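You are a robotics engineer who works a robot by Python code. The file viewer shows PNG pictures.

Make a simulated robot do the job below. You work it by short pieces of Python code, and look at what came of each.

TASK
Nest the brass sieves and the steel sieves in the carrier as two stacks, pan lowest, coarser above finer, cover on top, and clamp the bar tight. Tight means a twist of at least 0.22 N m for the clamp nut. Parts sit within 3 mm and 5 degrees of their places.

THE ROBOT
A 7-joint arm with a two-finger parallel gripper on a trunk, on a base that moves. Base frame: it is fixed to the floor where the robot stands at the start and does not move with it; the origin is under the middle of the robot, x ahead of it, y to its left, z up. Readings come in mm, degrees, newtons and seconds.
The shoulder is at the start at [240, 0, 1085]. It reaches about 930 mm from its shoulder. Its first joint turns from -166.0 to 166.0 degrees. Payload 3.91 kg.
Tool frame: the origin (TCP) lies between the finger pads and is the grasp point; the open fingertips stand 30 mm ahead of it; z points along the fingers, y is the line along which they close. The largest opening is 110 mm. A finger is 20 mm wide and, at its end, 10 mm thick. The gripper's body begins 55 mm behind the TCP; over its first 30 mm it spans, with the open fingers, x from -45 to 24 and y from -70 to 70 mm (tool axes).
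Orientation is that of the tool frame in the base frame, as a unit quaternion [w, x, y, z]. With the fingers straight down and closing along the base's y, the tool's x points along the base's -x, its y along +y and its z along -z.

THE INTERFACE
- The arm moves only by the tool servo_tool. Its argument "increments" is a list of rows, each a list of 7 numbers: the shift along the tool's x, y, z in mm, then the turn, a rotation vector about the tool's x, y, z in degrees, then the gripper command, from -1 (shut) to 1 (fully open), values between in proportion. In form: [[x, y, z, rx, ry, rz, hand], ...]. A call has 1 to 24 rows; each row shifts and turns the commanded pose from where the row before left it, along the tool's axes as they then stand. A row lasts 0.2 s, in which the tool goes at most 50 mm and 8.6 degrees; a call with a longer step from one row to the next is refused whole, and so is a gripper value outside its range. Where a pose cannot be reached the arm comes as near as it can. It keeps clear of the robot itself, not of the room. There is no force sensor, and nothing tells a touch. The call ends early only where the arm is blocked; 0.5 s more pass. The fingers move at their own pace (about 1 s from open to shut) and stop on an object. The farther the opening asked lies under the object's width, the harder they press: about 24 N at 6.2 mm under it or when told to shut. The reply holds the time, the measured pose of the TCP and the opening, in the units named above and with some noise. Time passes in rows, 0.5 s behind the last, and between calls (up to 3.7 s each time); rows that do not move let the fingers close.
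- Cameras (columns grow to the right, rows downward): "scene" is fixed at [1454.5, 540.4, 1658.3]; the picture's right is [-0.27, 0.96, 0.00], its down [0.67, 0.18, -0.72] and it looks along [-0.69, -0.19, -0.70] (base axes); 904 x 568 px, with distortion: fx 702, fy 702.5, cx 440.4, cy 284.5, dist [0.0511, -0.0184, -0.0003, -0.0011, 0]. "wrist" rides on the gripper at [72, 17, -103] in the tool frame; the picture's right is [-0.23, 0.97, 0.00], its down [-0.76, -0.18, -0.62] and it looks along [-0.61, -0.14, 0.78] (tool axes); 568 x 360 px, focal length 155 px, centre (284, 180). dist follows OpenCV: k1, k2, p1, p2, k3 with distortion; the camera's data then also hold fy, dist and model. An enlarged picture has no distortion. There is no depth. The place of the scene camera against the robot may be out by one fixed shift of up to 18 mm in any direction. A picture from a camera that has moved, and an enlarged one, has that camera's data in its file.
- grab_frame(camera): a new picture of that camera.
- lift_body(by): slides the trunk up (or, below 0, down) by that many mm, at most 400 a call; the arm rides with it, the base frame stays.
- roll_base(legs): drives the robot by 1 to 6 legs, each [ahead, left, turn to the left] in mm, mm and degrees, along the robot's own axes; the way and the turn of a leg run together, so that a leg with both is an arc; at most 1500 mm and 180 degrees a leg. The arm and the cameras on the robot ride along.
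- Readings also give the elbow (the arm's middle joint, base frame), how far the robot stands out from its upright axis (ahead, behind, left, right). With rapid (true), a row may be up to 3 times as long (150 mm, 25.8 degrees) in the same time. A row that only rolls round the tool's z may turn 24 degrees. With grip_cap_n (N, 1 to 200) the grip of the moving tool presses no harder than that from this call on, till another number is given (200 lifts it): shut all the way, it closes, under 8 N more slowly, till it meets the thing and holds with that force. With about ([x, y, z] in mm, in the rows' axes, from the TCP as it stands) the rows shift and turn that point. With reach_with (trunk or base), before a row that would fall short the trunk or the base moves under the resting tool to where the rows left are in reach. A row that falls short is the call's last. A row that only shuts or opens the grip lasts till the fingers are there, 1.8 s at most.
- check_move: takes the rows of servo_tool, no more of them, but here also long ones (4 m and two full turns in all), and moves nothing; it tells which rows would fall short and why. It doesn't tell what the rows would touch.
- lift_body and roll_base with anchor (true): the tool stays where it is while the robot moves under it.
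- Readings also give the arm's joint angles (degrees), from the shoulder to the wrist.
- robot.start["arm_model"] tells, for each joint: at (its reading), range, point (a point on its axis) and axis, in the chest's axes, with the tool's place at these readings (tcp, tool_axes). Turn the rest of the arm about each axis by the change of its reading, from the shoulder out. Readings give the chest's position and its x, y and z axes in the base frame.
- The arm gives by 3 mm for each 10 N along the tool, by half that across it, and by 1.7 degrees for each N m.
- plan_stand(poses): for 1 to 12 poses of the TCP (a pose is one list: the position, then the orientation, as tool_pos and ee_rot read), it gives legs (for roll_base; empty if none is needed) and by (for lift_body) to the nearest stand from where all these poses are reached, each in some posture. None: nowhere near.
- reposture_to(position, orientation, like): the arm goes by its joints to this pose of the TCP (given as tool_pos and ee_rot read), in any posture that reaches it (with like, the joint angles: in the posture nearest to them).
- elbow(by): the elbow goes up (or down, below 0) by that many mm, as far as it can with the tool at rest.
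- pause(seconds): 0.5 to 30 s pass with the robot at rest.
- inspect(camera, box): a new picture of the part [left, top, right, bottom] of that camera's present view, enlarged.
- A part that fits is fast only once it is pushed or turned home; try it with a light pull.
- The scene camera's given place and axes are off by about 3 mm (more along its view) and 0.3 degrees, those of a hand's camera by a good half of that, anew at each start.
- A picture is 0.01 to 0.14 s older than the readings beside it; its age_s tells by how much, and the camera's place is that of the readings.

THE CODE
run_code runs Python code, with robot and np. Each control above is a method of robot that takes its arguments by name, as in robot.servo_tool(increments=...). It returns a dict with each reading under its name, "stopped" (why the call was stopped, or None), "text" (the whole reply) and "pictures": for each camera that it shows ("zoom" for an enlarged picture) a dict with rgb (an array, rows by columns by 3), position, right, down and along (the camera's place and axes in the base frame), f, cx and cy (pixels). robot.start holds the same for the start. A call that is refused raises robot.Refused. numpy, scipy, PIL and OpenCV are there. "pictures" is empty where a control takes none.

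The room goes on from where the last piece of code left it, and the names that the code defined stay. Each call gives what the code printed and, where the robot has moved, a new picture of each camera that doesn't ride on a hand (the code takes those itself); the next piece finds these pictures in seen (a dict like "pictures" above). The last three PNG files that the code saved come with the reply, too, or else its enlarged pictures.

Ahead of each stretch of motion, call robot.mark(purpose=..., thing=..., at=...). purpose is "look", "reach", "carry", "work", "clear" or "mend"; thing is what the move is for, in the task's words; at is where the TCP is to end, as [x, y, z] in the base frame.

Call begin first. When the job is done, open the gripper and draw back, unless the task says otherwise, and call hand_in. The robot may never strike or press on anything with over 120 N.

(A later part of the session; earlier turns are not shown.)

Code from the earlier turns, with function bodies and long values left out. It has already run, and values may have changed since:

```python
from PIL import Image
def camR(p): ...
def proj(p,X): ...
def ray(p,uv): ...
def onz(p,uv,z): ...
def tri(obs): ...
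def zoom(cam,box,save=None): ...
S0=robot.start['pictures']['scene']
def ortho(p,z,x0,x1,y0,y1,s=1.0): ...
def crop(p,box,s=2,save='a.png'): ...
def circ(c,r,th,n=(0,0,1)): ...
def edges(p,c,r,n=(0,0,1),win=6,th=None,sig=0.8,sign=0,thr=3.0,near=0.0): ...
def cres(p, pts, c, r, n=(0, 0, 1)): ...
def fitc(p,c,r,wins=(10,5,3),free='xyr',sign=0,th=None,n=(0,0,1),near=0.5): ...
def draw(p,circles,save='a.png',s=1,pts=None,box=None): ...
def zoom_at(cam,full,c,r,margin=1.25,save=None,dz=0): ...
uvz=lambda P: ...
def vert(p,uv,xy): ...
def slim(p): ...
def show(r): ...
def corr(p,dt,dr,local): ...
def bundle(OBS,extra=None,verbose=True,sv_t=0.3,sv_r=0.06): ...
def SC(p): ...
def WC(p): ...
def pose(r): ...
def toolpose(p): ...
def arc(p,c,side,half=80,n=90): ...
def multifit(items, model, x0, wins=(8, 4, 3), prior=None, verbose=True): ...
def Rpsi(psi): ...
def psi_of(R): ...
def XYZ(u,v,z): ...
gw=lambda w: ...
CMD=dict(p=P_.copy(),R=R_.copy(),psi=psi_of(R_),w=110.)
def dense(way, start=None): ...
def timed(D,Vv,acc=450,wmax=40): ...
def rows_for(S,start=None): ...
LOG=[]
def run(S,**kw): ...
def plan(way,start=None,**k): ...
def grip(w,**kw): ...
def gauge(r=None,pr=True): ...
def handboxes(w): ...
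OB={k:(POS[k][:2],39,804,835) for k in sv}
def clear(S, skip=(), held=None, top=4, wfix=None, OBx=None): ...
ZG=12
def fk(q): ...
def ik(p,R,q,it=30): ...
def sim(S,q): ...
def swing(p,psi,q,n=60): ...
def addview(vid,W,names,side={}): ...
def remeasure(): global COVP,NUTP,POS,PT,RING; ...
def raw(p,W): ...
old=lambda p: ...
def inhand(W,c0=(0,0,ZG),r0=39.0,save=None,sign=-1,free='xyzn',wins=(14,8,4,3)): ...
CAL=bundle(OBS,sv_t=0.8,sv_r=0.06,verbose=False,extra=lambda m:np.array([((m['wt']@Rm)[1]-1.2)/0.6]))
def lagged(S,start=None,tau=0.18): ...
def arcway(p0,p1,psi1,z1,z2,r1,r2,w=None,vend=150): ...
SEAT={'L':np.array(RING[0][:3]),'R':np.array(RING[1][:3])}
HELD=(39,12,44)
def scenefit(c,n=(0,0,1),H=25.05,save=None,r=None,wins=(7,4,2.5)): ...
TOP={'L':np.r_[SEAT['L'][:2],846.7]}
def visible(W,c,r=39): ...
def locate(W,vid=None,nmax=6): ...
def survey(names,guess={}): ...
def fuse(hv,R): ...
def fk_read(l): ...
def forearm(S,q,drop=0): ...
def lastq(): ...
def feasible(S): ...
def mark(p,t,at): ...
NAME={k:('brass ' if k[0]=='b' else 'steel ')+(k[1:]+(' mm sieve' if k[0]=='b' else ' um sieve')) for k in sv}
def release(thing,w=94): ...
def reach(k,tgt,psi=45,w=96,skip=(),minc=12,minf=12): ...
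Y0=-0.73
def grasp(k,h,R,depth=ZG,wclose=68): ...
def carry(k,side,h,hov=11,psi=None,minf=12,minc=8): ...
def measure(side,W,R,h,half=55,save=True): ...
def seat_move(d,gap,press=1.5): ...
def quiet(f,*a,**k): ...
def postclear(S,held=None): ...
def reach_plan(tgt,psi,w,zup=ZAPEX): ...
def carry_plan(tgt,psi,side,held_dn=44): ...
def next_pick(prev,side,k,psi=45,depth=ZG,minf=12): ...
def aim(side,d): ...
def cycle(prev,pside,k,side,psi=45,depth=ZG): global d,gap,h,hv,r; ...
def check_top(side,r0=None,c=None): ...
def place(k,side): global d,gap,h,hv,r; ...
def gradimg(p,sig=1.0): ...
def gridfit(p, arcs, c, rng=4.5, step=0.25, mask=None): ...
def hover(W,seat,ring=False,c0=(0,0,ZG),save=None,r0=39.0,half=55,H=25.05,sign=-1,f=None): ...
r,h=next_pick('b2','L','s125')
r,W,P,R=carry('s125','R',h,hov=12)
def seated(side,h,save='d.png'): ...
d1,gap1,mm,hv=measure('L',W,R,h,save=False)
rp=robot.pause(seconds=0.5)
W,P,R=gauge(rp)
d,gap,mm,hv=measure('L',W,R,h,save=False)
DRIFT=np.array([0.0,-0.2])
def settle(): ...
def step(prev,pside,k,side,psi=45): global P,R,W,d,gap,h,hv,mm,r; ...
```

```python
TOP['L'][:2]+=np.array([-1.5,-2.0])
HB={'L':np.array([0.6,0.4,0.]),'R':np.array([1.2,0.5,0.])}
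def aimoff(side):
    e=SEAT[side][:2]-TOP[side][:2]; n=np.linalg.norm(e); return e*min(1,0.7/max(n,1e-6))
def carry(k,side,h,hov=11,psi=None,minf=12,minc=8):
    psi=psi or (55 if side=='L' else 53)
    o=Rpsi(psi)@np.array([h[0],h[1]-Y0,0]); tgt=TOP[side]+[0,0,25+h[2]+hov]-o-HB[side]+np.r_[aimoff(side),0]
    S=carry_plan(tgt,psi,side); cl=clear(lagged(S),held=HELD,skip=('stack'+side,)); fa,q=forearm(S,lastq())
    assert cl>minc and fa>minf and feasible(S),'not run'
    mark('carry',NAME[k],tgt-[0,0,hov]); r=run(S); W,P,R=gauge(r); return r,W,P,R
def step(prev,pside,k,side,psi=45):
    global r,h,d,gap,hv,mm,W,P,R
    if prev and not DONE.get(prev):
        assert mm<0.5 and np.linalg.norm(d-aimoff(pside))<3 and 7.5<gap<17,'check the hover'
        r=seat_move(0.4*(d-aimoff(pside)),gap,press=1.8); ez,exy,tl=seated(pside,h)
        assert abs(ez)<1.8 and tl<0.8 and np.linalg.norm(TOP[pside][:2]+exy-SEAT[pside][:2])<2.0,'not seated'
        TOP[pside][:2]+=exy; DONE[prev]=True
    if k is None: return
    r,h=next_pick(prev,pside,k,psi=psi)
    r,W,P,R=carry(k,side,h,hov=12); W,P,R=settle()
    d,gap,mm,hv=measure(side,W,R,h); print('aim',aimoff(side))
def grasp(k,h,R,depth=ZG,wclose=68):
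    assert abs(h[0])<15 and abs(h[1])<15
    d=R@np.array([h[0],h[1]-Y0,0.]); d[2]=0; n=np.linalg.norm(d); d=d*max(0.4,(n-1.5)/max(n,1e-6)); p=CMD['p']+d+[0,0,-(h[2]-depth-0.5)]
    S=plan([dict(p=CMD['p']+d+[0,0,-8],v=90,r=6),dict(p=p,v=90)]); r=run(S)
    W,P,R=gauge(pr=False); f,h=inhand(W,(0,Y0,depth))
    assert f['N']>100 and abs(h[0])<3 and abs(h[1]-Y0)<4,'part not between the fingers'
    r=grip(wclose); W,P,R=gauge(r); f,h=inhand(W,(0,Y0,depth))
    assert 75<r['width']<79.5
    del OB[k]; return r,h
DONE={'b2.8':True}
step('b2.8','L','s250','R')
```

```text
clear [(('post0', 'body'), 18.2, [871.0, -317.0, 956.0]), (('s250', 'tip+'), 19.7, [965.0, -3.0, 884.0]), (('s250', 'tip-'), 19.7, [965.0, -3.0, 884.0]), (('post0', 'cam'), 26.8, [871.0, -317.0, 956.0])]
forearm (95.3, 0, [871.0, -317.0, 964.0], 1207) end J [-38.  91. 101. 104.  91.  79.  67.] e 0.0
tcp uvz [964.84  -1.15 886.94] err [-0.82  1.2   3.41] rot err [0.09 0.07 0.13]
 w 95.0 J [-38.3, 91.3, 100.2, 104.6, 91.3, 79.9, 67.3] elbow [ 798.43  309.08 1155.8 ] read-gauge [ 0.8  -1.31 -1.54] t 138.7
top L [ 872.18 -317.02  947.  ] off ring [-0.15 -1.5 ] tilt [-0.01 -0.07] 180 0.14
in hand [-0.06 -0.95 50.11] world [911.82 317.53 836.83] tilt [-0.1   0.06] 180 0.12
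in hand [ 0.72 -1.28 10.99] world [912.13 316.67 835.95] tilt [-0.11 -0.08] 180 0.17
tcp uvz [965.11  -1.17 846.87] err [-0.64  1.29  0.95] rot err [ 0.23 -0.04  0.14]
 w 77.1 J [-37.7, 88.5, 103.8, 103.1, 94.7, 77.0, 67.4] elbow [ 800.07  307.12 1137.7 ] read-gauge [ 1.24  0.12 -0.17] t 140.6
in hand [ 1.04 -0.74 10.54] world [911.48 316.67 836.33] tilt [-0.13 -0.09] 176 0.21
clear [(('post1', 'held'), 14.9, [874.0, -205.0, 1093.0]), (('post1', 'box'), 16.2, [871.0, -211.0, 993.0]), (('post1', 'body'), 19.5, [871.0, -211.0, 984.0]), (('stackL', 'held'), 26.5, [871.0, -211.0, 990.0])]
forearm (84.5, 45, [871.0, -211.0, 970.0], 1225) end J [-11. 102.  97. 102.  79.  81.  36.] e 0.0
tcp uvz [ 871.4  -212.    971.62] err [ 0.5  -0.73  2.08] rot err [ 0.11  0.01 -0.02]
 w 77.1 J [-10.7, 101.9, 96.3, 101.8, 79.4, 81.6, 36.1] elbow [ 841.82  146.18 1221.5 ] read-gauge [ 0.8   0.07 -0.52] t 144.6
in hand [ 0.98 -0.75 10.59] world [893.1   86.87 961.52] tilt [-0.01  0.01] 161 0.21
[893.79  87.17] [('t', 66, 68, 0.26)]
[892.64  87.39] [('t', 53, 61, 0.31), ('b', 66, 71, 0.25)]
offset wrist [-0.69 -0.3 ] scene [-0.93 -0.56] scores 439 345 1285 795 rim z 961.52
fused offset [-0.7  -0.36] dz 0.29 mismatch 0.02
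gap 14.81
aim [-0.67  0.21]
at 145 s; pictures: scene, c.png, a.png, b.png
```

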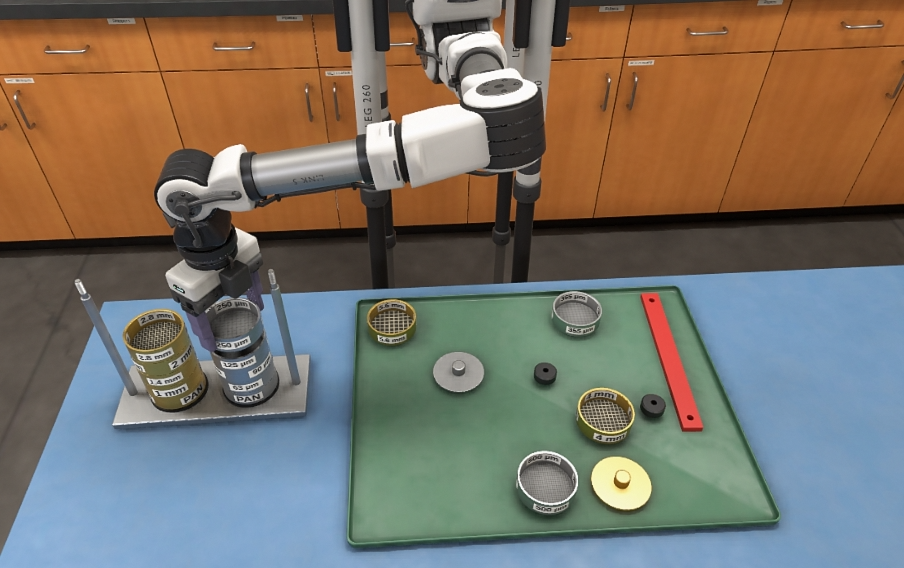

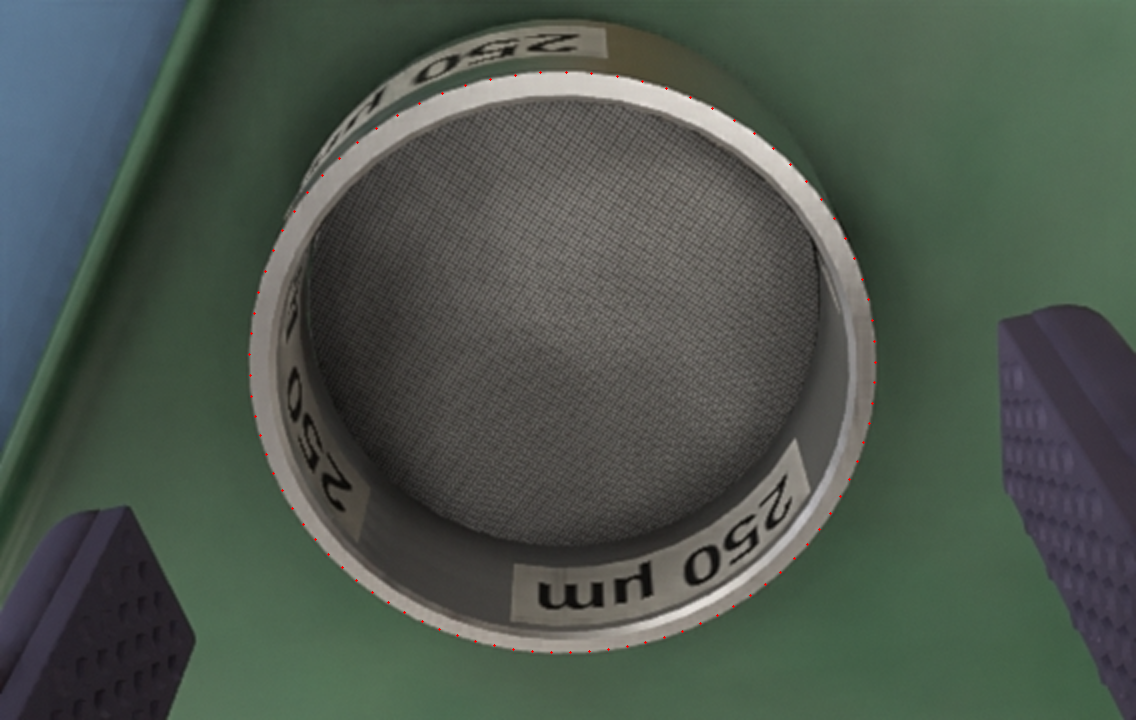

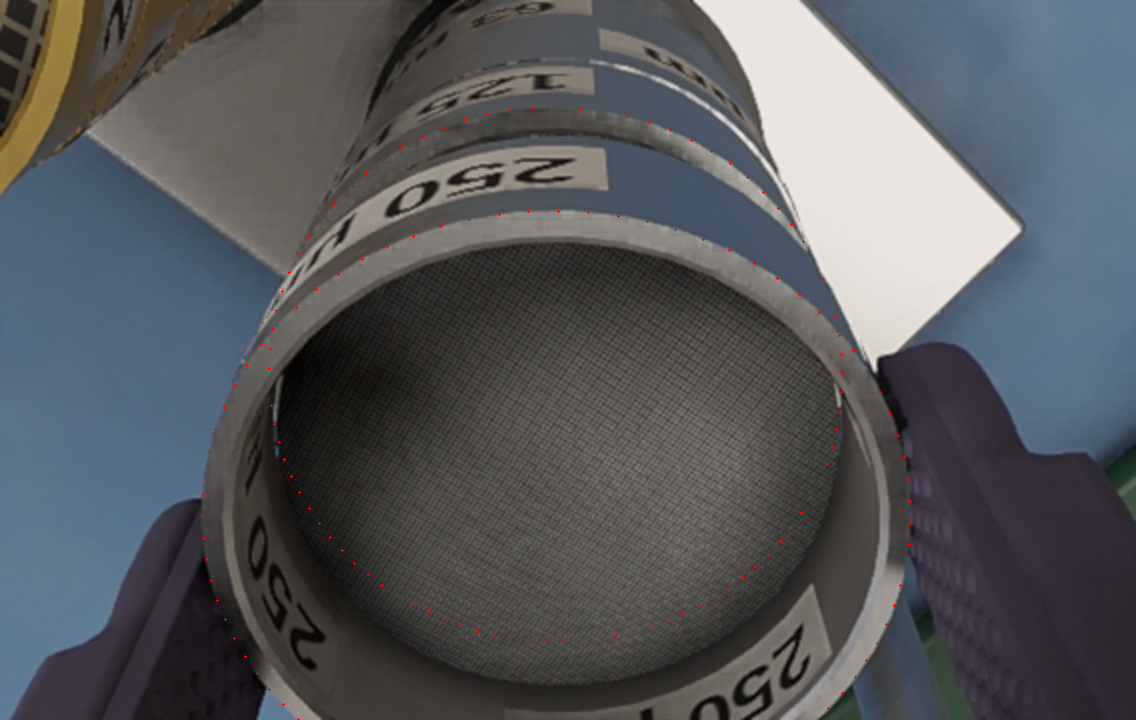

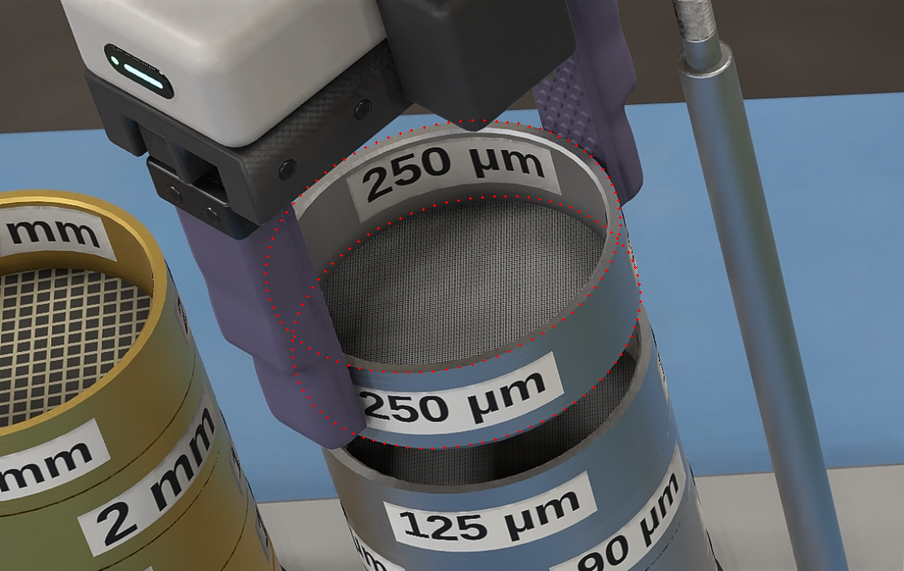

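```python
step('s250','R','b4','L')
```

```text
tcp uvz [ 872.   -212.89  958.05] err [ 1.34 -1.6   5.12] rot err [ 0.05 -0.14  0.08]
 w 77.1 J [-10.5, 100.9, 97.6, 102.0, 80.9, 80.5, 35.7] elbow [ 845.71  143.65 1213.7 ] read-gauge [ 0.25  1.31 -0.55] t 146.3
in hand [ 1.   -0.74 10.56] world [893.78  86.11 947.49] tilt [-0.16 -0.01] 163 0.24
rim z by wrist - expected 0.49  scene xy - expected [-0.5 -0.5] off ring [ 0.31 -0.76] chest tilt [-0.0002, 0.0001, 1.0]
clear [(('post1', 'box'), 16.1, [871.0, -211.0, 953.0]), (('post1', 'body'), 19.4, [871.0, -211.0, 953.0]), (('b4', 'tip+'), 19.7, [967.0, 297.0, 884.0]), (('b4', 'tip-'), 19.7, [967.0, 297.0, 884.0])]
forearm (77.0, 45, [871.0, -211.0, 962.0], 1219) end J [-72.  88.  98. 101.  93.  83. 104.] e 0.0
tcp uvz [966.6  296.53 885.55] err [-0.12 -0.89  2.02] rot err [-0.02  0.16  0.17]
 w 95.1 J [-71.7, 88.6, 97.8, 100.9, 92.8, 82.8, 104.0] elbow [ 642.99  452.19 1137.  ] read-gauge [1.03 0.16 0.65] t 151.4
top R [ 871.66 -212.51  947.  ] off ring [ 0.16 -0.68] tilt [-0.06 -0.05] 180 0.15
in hand [-1.71 -0.97 49.05] world [815.74 600.44 836.49] tilt [-0.19  0.04] 180 0.12
in hand [ 0.23 -1.02 14.08] world [813.94 599.4  835.79] tilt [-0.16  0.  ] 180 0.14
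tcp uvz [967.63 297.91 850.5 ] err [0.01 0.18 3.52] rot err [-0.01 -0.13  0.19]
 w 77.3 J [-71.2, 86.1, 100.9, 99.5, 95.8, 79.9, 104.4] elbow [ 644.07  446.2  1119.5 ] read-gauge [ 1.12 -1.08 -1.2 ] t 153.3
in hand [ 0.31 -0.77 12.99] world [815.37 600.37 837.52] tilt [-0.12  0.08] 175 0.18
clear [(('post1', 'held'), 18.4, [905.0, -107.0, 1104.0]), (('n2', 'held'), 19.3, [968.0, 298.0, 848.0]), (('n2', 'tip+'), 19.5, [968.0, 298.0, 848.0]), (('post0', 'held'), 19.5, [872.0, -316.0, 1032.0])]
forearm (125.7, 0, [872.0, -316.0, 997.0], 1236) end J [  6. 104.  99.  83.  75.  83.  36.] e 0.0
tcp uvz [ 873.65 -316.28  996.46] err [ 1.62  0.58 -0.53] rot err [-0.11  0.03  0.02]
 w 77.3 J [5.8, 101.2, 95.7, 83.3, 78.2, 85.6, 35.5] elbow [ 835.75   43.2  1221.7 ] read-gauge [ 0.92 -0.35  0.74] t 158.5
in hand [ 0.22 -0.79 13.07] world [929.55 -10.41 983.58] tilt [0.07 0.12] 151 0.25
[928.3  -12.05] [('t', 55, 58, 0.34)]
[927.9  -11.14] [('t', 74, 75, 0.37), ('b', 64, 72, 0.42)]
offset wrist [1.25 1.65] scene [-0.04 -0.2 ] scores 374 335 1351 956 rim z 983.58
fused offset [1.23 1.26] dz 1.72 mismatch 0.17
gap 13.29
aim [0.07 0.7 ]
at 159 s; pictures: scene, c.png, a.png, b.png
```

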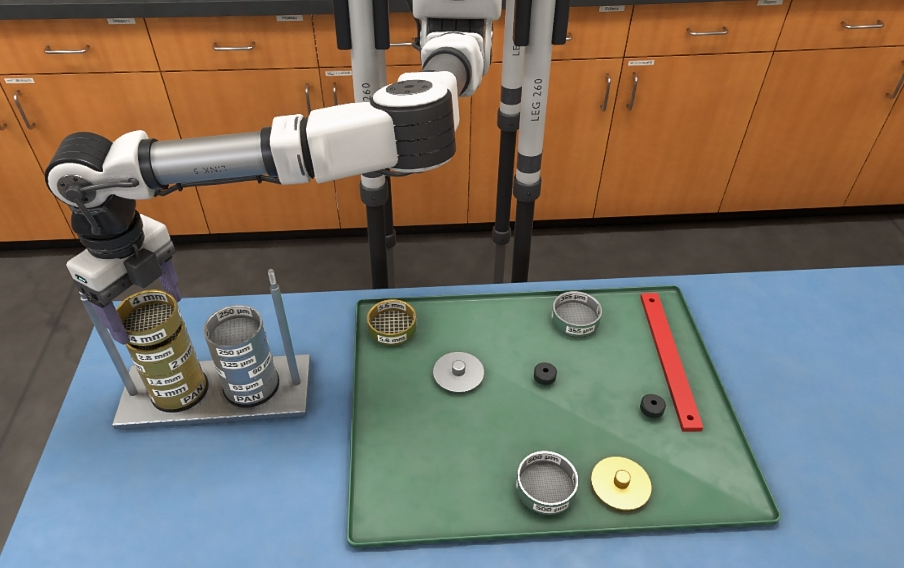

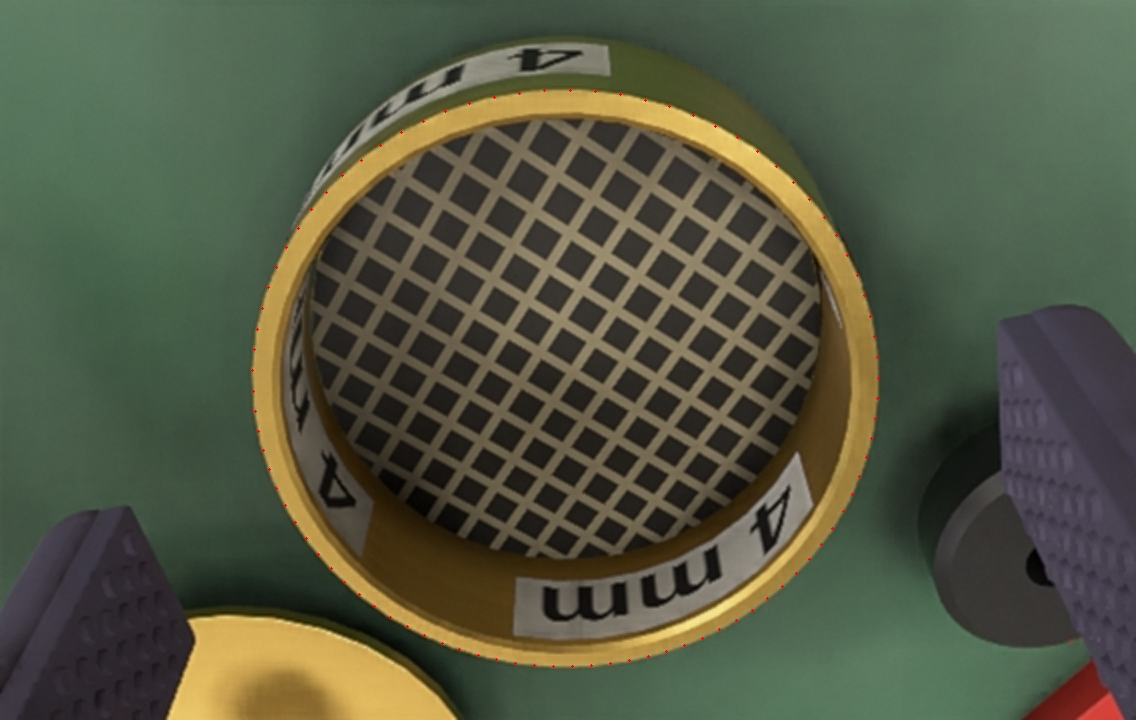

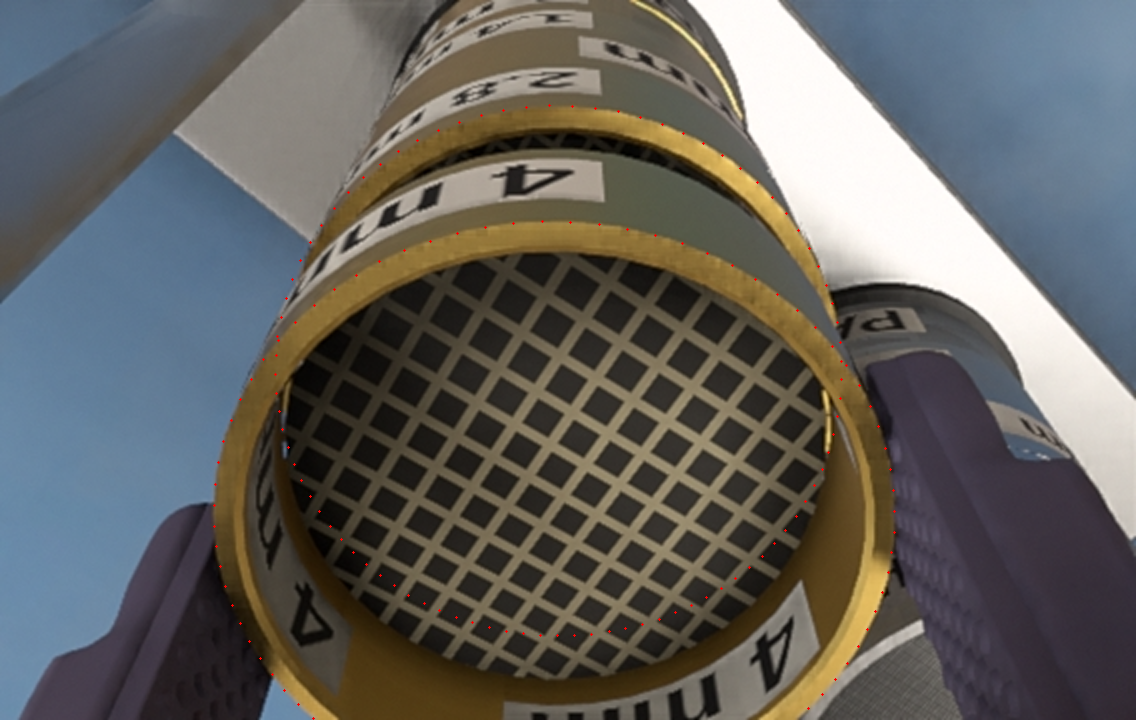

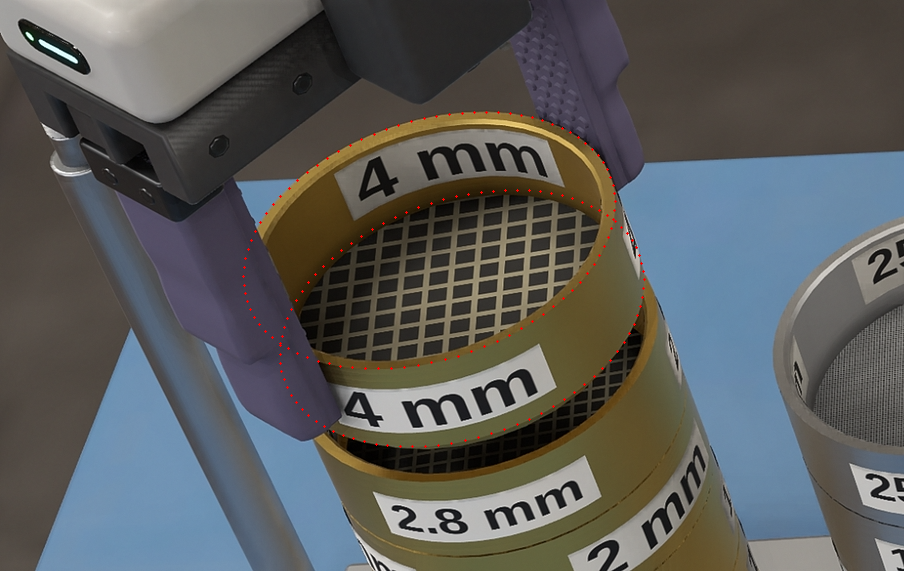

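```python
step('b4','L','s355','R')
```

```text
tcp uvz [ 873.71 -316.6   984.56] err [2.24 0.52 2.67] rot err [-0.17 -0.08  0.05]
 w 77.3 J [5.9, 100.2, 96.6, 83.6, 79.0, 84.6, 35.2] elbow [ 838.33   42.4  1214.8 ] read-gauge [-0.55 -0.46 -0.76] t 160.2
in hand [ 0.22 -0.79 13.08] world [929.96 -10.5  971.48] tilt [-0.03  0.16] 154 0.25
rim z by wrist - expected -0.52  scene xy - expected [0.75 0.75] off ring [ 0.6  -0.75] chest tilt [-0.0001, 0.0001, 1.0]
clear [(('post0', 'body'), 19.3, [871.0, -316.0, 982.0]), (('s355', 'tip+'), 19.7, [767.0, 299.0, 884.0]), (('s355', 'tip-'), 19.7, [767.0, 299.0, 884.0]), (('post1', 'tip-'), 25.1, [833.0, -89.0, 1097.0])]
forearm (118.4, 155, [871.0, -316.0, 991.0], 1218) end J [-103.   76.   97.  136.  105.   96.  101.] e 0.0
tcp uvz [766.06 296.28 886.76] err [-0.29 -2.47  3.23] rot err [0.05 0.12 0.24]
 w 95.2 J [-102.2, 84.7, 99.3, 136.2, 100.4, 87.4, 98.9] elbow [ 457.43  480.84 1110.5 ] read-gauge [ 0.22  2.97 -0.86] t 165.9
top L [ 873.4 -316.5  972. ] off ring [ 0.83 -0.61] tilt [-0.04 -0.07] 179 0.16
in hand [-2.22  0.08 50.34] world [625.86 534.91 836.42] tilt [ 0.07 -0.07] 180 0.11
in hand [ 0.07 -2.38 11.2 ] world [625.35 535.24 836.05] tilt [-0.14  0.02] 180 0.16
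tcp uvz [765.41 300.32 847.25] err [-2.32  0.19  1.56] rot err [-0.04 -0.1   0.19]
 w 77.2 J [-102.5, 81.7, 105.3, 134.1, 106.5, 85.0, 100.1] elbow [ 453.84  475.73 1093.5 ] read-gauge [ 1.46  0.17 -0.15] t 168.1
in hand [ 0.34 -0.78 11.03] world [623.71 535.77 836.22] tilt [-0.15 -0.04] 177 0.23
clear [(('post1', 'held'), 13.6, [869.0, -204.0, 1092.0]), (('post1', 'box'), 16.4, [871.0, -212.0, 995.0]), (('post1', 'body'), 21.5, [871.0, -212.0, 995.0]), (('stackL', 'held'), 26.1, [871.0, -212.0, 1004.0])]
forearm (109.6, 45, [871.0, -212.0, 995.0], 1247) end J [-11. 106.  96. 102.  76.  81.  37.] e 0.0
tcp uvz [ 870.15 -212.49  997.  ] err [-0.12 -1.    1.97] rot err [0.31 0.07 0.08]
 w 77.2 J [-11.1, 103.0, 93.7, 101.8, 78.1, 84.0, 36.0] elbow [ 840.32  147.34 1232.8 ] read-gauge [-0.08  2.75  1.1 ] t 172.7
in hand [ 0.24 -0.76 11.04] world [892.05  86.74 986.33] tilt [ 0.09 -0.35] 164 0.23
[893.3   85.73] [('t', 70, 74, 0.37)]
[889.86  87.01] [('t', 69, 71, 0.4), ('b', 65, 69, 0.32)]
offset wrist [-1.25  1.01] scene [-3.05 -0.52] scores 470 295 1316 778 rim z 986.33
fused offset [-1.42  0.71] dz 1.89 mismatch 0.16
gap 16.22
aim [-0.16  0.68]
at 173 s; pictures: scene, c.png, a.png, b.png
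```

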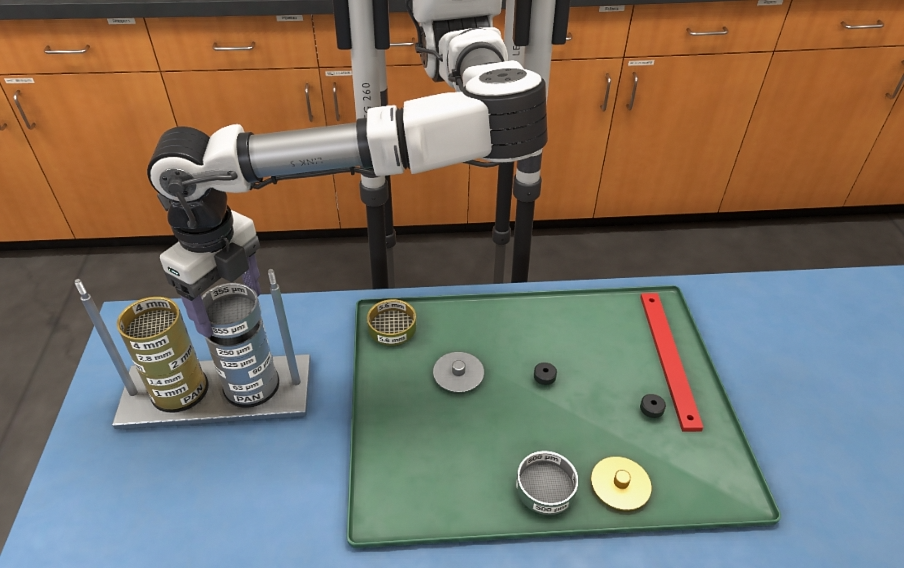

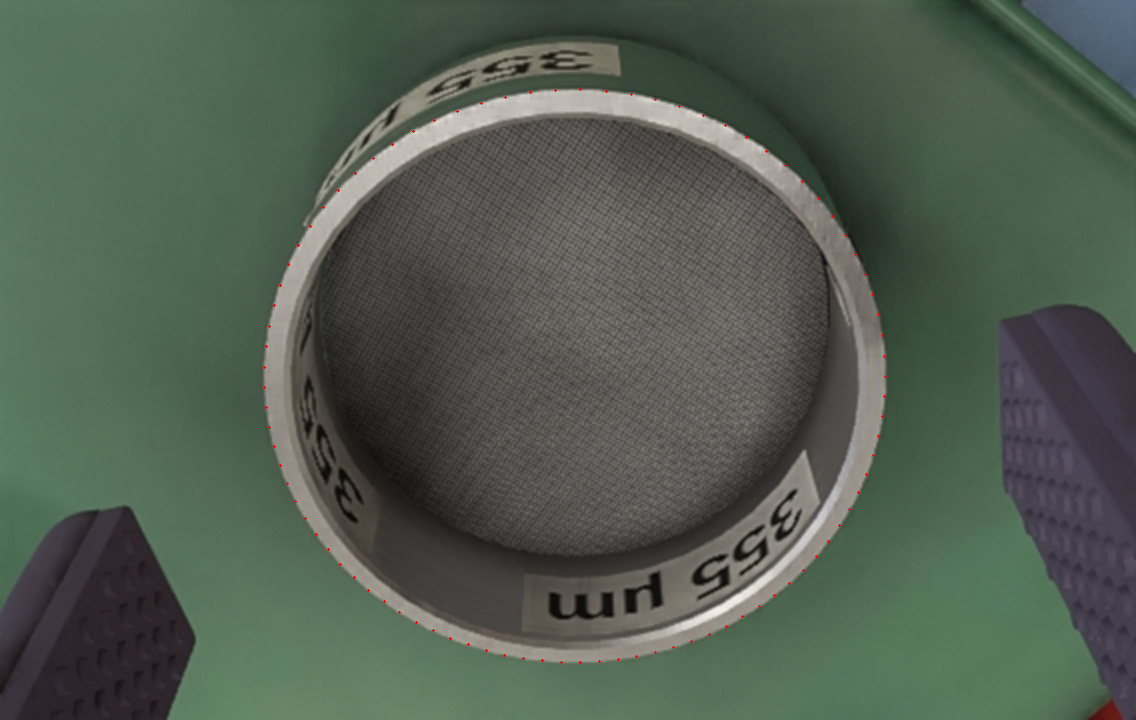

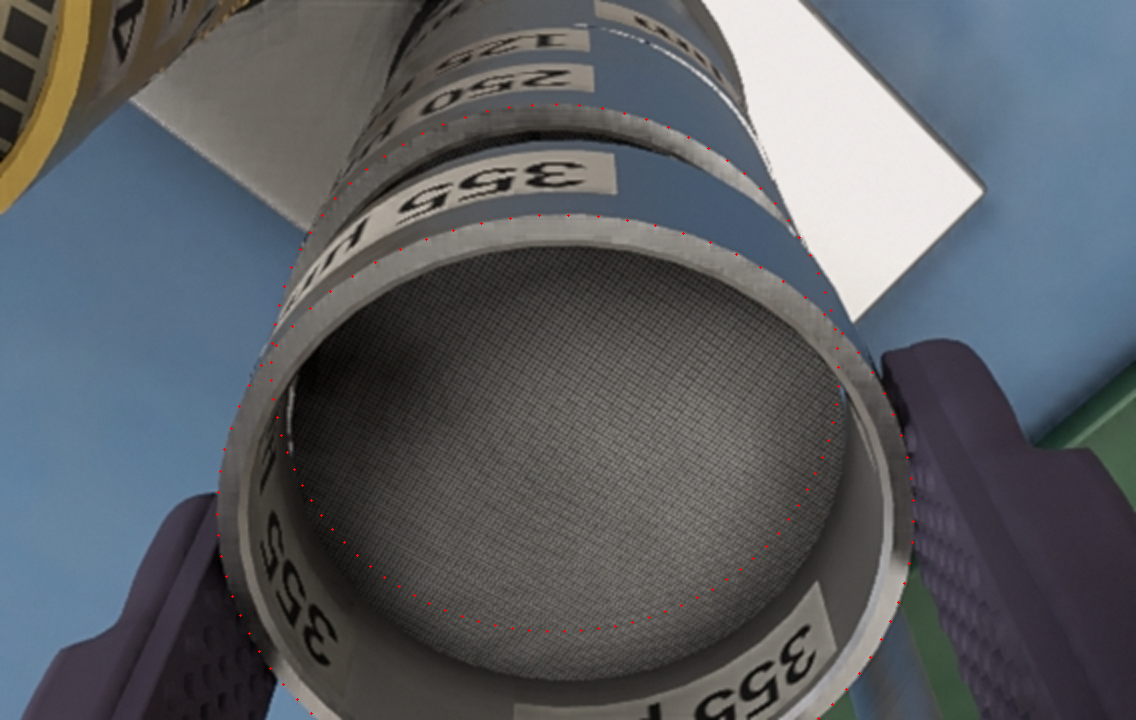

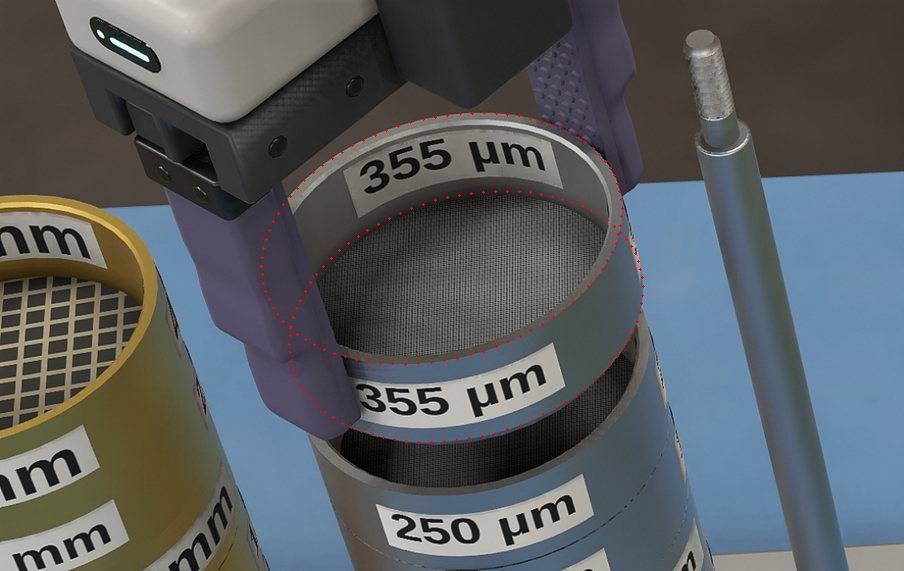

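```python
step('s355','R','b5.6','L')
```

```text
tcp uvz [ 872.28 -210.93  982.38] err [0.87 1.19 5.38] rot err [ 0.11 -0.08 -0.04]
 w 77.2 J [-10.9, 101.7, 95.1, 101.7, 79.6, 82.8, 36.0] elbow [ 844.39  148.36 1225.4 ] read-gauge [ 1.13  0.07 -0.68] t 174.4
in hand [ 0.23 -0.77 11.03] world [893.65  88.8  971.35] tilt [-0.06 -0.1 ] 167 0.25
rim z by wrist - expected -0.65  scene xy - expected [1. 1.] off ring [1.16 0.32] chest tilt [-0.0004, 0.0001, 1.0]
clear [(('post1', 'box'), 16.7, [871.0, -212.0, 977.0]), (('b5.6', 'tip+'), 19.7, [765.0, -1.0, 884.0]), (('b5.6', 'tip-'), 19.7, [765.0, -1.0, 884.0]), (('post1', 'body'), 20.2, [871.0, -212.0, 977.0])]
forearm (98.2, 45, [871.0, -212.0, 985.0], 1227) end J [-46.  94. 105. 140.  99.  78.  39.] e 0.0
tcp uvz [764.    -1.24 884.83] err [-1.25 -0.4   1.3 ] rot err [-0.17  0.01  0.25]
 w 96.2 J [-46.0, 94.0, 104.5, 140.4, 98.7, 77.7, 38.6] elbow [ 768.21  352.29 1170.5 ] read-gauge [ 2.13 -1.04  0.87] t 178.6
top R [ 872.53 -211.58  972.  ] off ring [0.67 0.48] tilt [-0.05 -0.05] 180 0.18
in hand [-1.22 -0.21 49.4 ] world [722.18 252.21 835.43] tilt [-0.1   0.12] 180 0.14
in hand [ 0.18 -1.55 12.21] world [723.76 251.3  835.56] tilt [-0.1  -0.07] 180 0.14
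tcp uvz [765.17  -0.8  847.77] err [-0.31 -0.13  1.13] rot err [-0.03  0.02  0.18]
 w 77.5 J [-45.2, 91.4, 110.7, 138.8, 104.9, 75.4, 38.2] elbow [ 771.56  352.18 1148.6 ] read-gauge [-0.33  1.35  1.13] t 180.5
in hand [ 0.45 -0.76 11.63] world [722.92 251.41 836.14] tilt [-0.08 -0.08] 173 0.2
clear [(('post0', 'held'), 20.1, [873.0, -316.0, 1055.0]), (('stackR', 'held'), 26.3, [873.0, -316.0, 1021.0]), (('post1', 'held'), 28.4, [816.0, -151.0, 1114.0]), (('post0', 'f-'), 35.5, [873.0, -316.0, 1042.0])]
forearm (134.0, 0, [766.0, -1.0, 855.0], 1156) end J [  6. 105.  97.  83.  74.  85.  36.] e 0.0
tcp uvz [ 871.8  -317.56 1023.47] err [-0.08 -1.98  2.84] rot err [-0.05 -0.19  0.13]
 w 77.4 J [5.7, 102.3, 93.1, 83.2, 77.6, 88.3, 35.2] elbow [ 834.09   44.21 1231.  ] read-gauge [-0.56  2.37 -0.67] t 184.4
in hand [ 0.36 -0.76 11.66] world [ 928.55  -12.22 1011.33] tilt [-0.28 -0.17] 131 0.29
[929.79 -11.98] [('t', 41, 50, 0.44)]
[927.25 -10.25] [('t', 73, 75, 0.2), ('b', 67, 75, 0.18)]
offset wrist [-1.23 -0.24] scene [-1.67 -0.21] scores 253 239 1315 851 rim z 1011.33
fused offset [-1.38 -0.16] dz 0.19 mismatch 0.35
gap 14.51
aim [-0.56  0.41]
at 185 s; pictures: scene, c.png, a.png, b.png
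```

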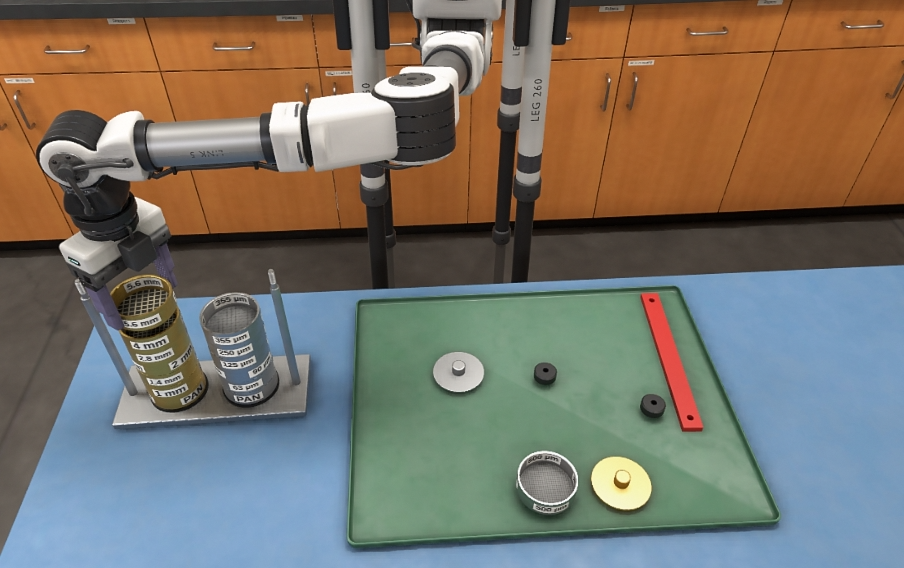

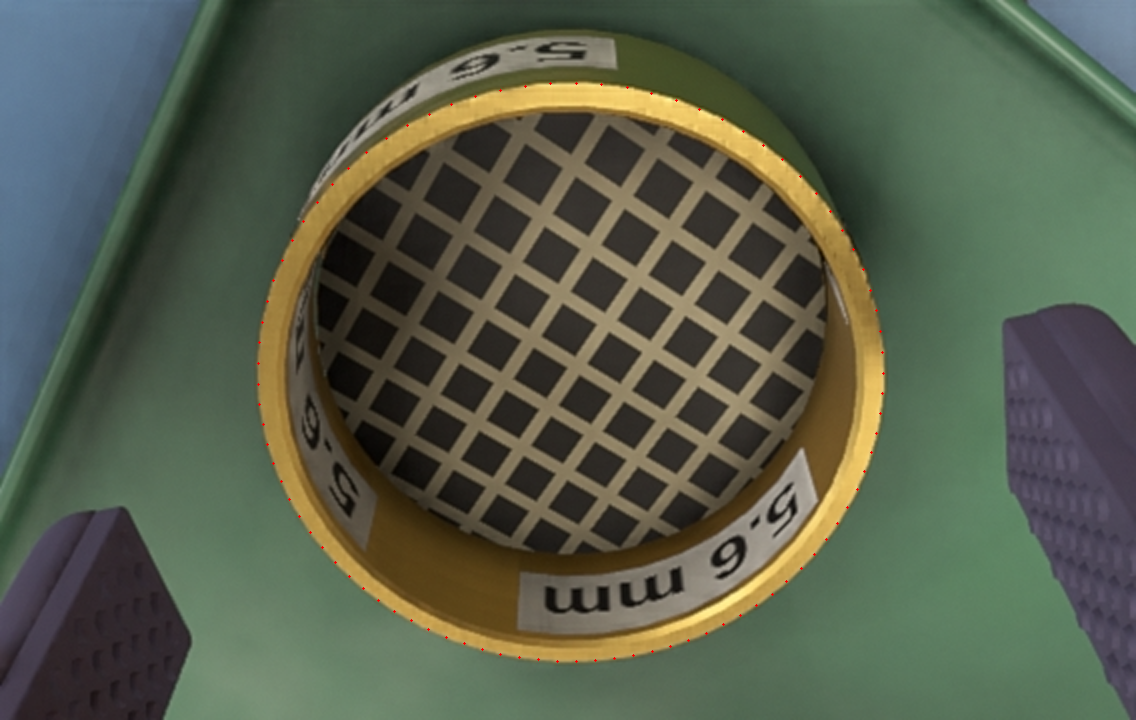

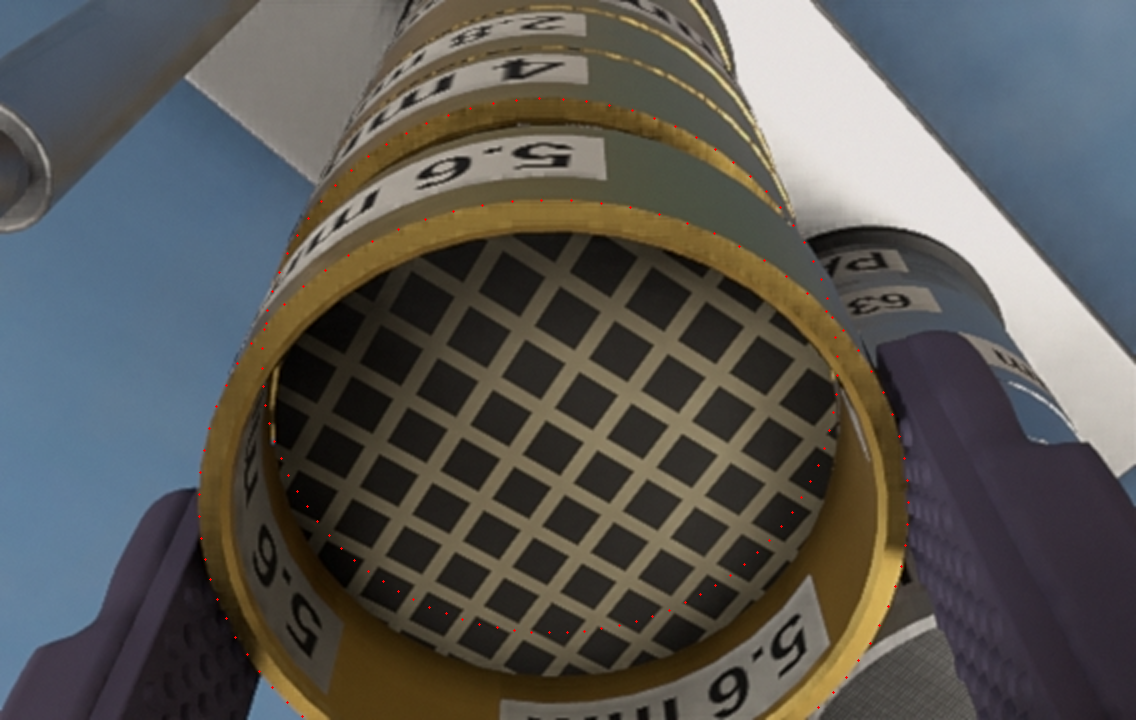

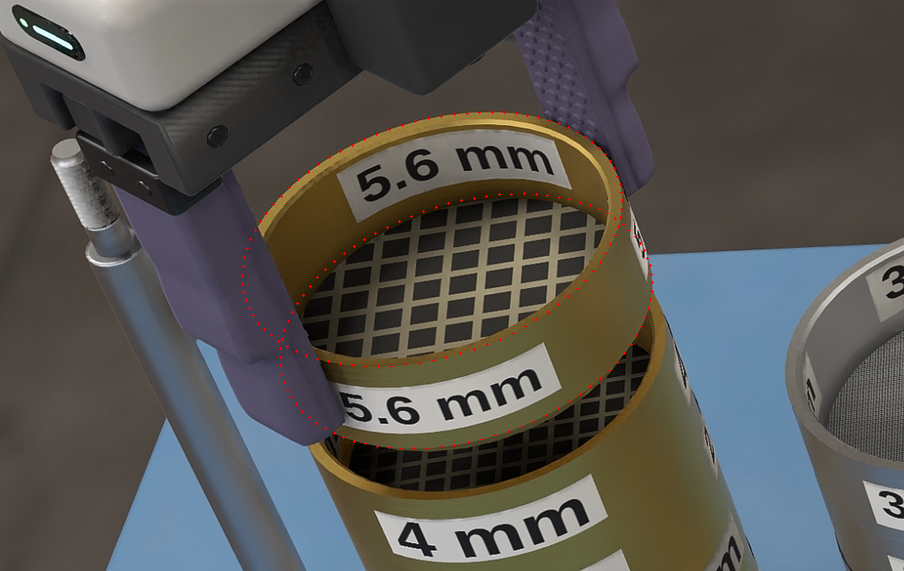

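```python
step('b5.6','L','s500','R')
```

```text
tcp uvz [ 873.72 -315.04 1008.61] err [0.57 0.8  4.29] rot err [-0.09 -0.01  0.12]
 w 77.4 J [5.5, 101.1, 94.0, 83.5, 78.4, 87.2, 35.2] elbow [ 835.3    44.95 1223.8 ] read-gauge [-0.44  0.36 -0.71] t 186.3
in hand [ 0.36 -0.77 11.67] world [929.39  -9.13 996.94] tilt [-0.06 -0.07] 140 0.26
rim z by wrist - expected -0.06  scene xy - expected [-1.75  1.75] off ring [-0.92  1.14] chest tilt [-0.0004, 0.0001, 1.0]
clear [(('s500', 'tip+'), 19.7, [1066.0, 197.0, 884.0]), (('s500', 'tip-'), 19.7, [1066.0, 197.0, 884.0]), (('post1', 'tip+'), 22.4, [927.0, -172.0, 1095.0]), (('post0', 'body'), 26.8, [873.0, -316.0, 1005.0])]
forearm (132.8, 240, [873.0, -316.0, 1012.0], 1224) end J [-50.  87.  97.  83.  92.  83. 101.] e 0.0
tcp uvz [1067.51  198.07  884.77] err [0.72 1.59 1.24] rot err [ 0.2  -0.08  0.33]
 w 95.0 J [-50.1, 87.8, 97.1, 82.8, 91.5, 82.6, 100.4] elbow [ 752.58  370.9  1139.3 ] read-gauge [ 0.25 -0.66  0.33] t 191.4
top L [ 872.63 -314.56  997.  ] off ring [-0.54  0.97] tilt [-0.04 -0.06] 180 0.14
in hand [ 1.11 -1.06 49.35] world [942.6  538.48 835.42] tilt [-0.15  0.02] 180 0.12
in hand [ 0.21 -2.5  12.23] world [942.18 537.52 835.2 ] tilt [-0.16  0.14] 180 0.14
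tcp uvz [1065.22  197.92  847.54] err [-1.32  1.16  0.86] rot err [ 0.06 -0.09  0.26]
 w 76.9 J [-49.9, 85.2, 99.5, 82.0, 93.7, 79.9, 100.5] elbow [ 752.29  367.94 1119.7 ] read-gauge [0.26 0.93 0.96] t 193.4
in hand [ 0.01 -0.76 12.43] world [940.64 538.55 835.11] tilt [-0.15  0.05] 171 0.18
clear [(('post1', 'held'), 15.9, [873.0, -207.0, 1084.0]), (('bC', 'held'), 22.5, [1066.0, 196.0, 847.0]), (('stackL', 'held'), 25.9, [871.0, -212.0, 1030.0]), (('bC', 'tip+'), 28.2, [1066.0, 196.0, 847.0])]
forearm (132.4, 45, [871.0, -212.0, 1021.0], 1246) end J [-11. 105.  92. 101.  76.  85.  37.] e 0.0
tcp uvz [ 870.46 -212.73 1023.76] err [ 0.22 -0.88  2.33] rot err [-0.16 -0.04  0.1 ]
 w 76.9 J [-11.4, 104.3, 91.3, 101.2, 76.1, 85.9, 36.5] elbow [ 839.59  147.07 1247.8 ] read-gauge [-0.15  1.17 -1.96] t 197.8
in hand [-0.02 -0.76 12.5 ] world [ 892.49   86.74 1011.73] tilt [-0.01  0.34] 157 0.19
[891.2   83.88] [('t', 41, 52, 0.38)]
[891.37  88.03] [('t', 70, 72, 0.22), ('b', 72, 73, 0.27)]
offset wrist [1.29 2.86] scene [-2.06 -0.66] scores 349 273 1320 755 rim z 1011.73
fused offset [1.14 2.07] dz 3.76 mismatch 0.21
gap 18.5
aim [-0.57 -0.41]
at 198 s; pictures: scene, c.png, a.png, b.png
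```

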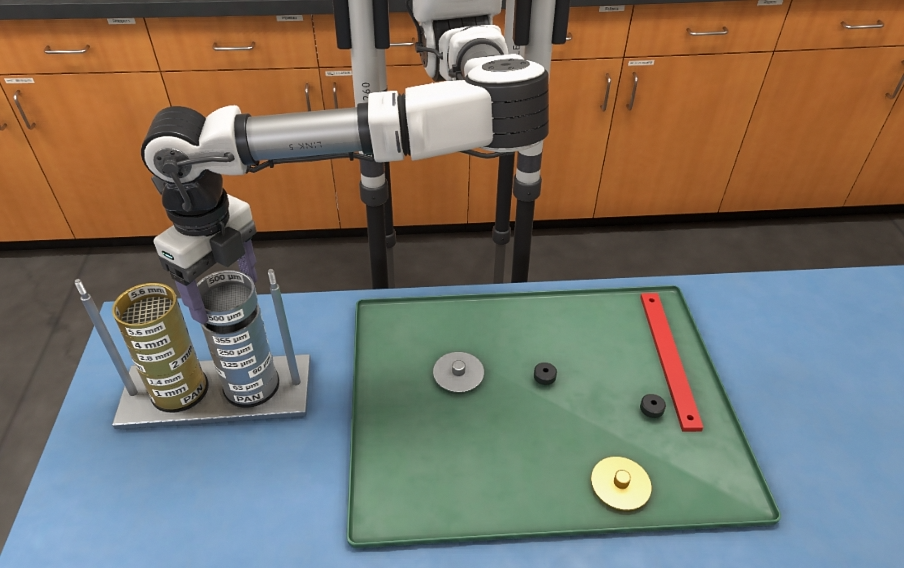

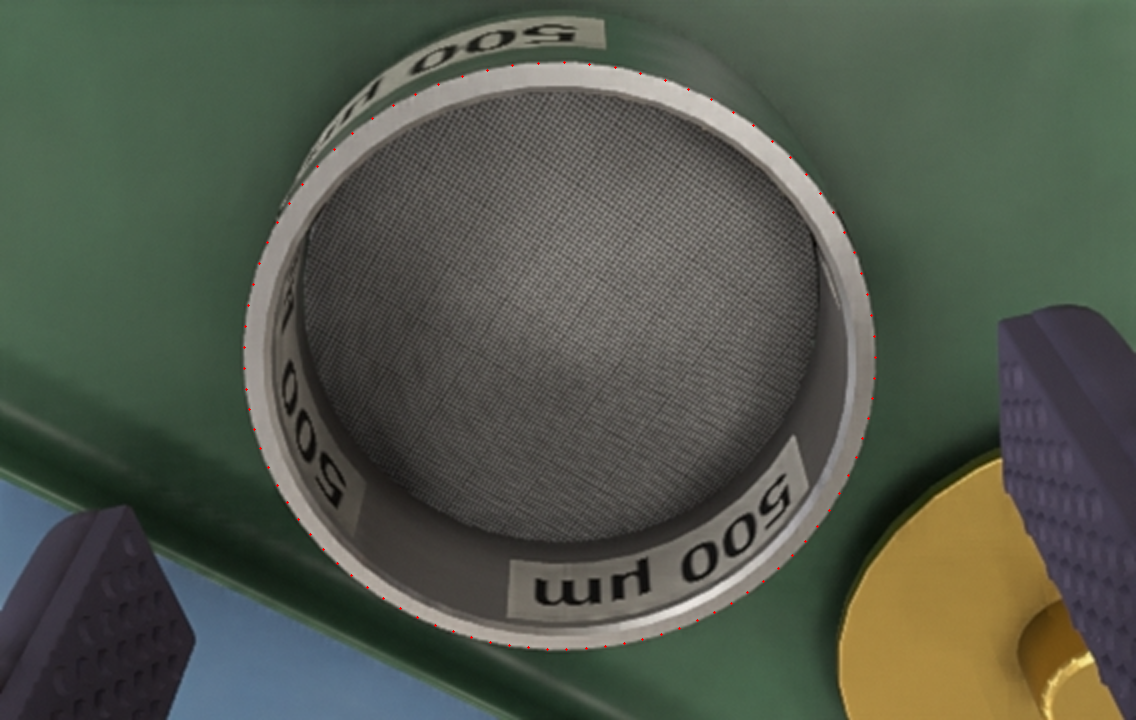

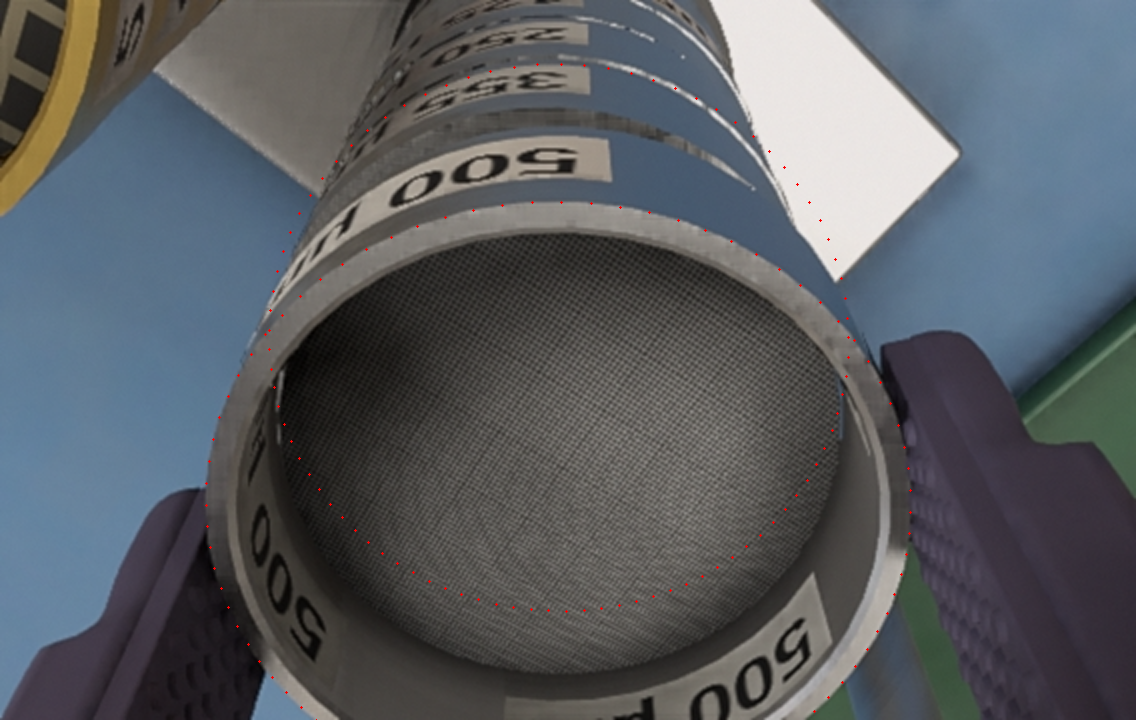

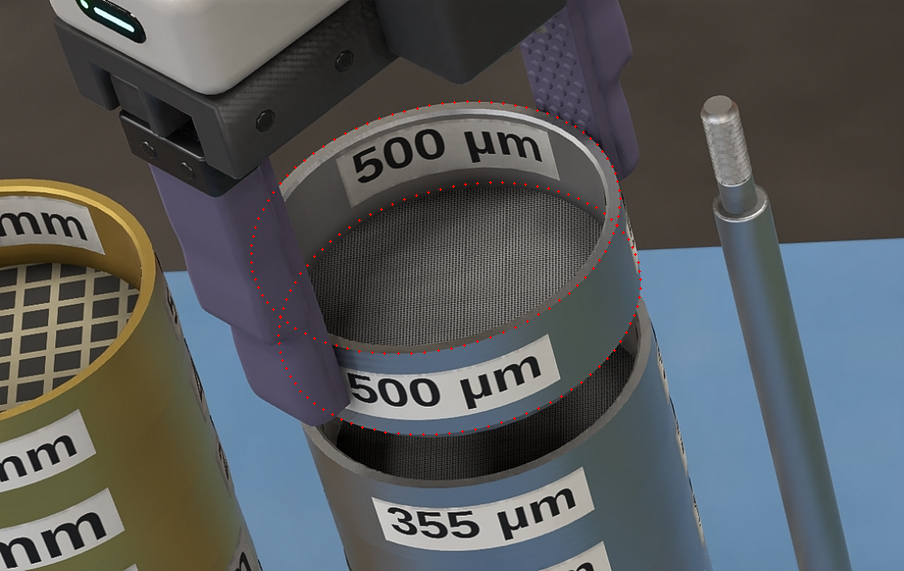

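```python
seat=TOP['R']; q=WC(zoom_at('wrist',W,seat,42,1.2))
x0=hv['c'][:2]-hv['ds']
e0=onz(q,(555/2,109/2),seat[2])[0]; u_=(e0-np.r_[x0,seat[2]]); x0=e0[:2]-39.05*u_[:2]/np.linalg.norm(u_[:2])
x=multifit([(q,'t','near',0,50)],lambda x:{'t':(np.r_[x,seat[2]],39.05)},x0,wins=(3,2,2))
draw(q,[(np.r_[x,seat[2]],39.05)],'a.png',3,box=(130,20,440,170))
hv['dw']=hv['c'][:2]-x; d,dz,mm=fuse(hv,R); gap=hv['c'][2]+dz-(seat[2]+25); print(hv['dw'],gap)
```

```text
[894.57  87.3 ] [('t', 73, 78, 0.26)]
fused offset [-2.06 -0.6 ] dz 0.04 mismatch 0.08
[-2.08 -0.57] 14.769097839011351
at 198 s; pictures: a.png
```

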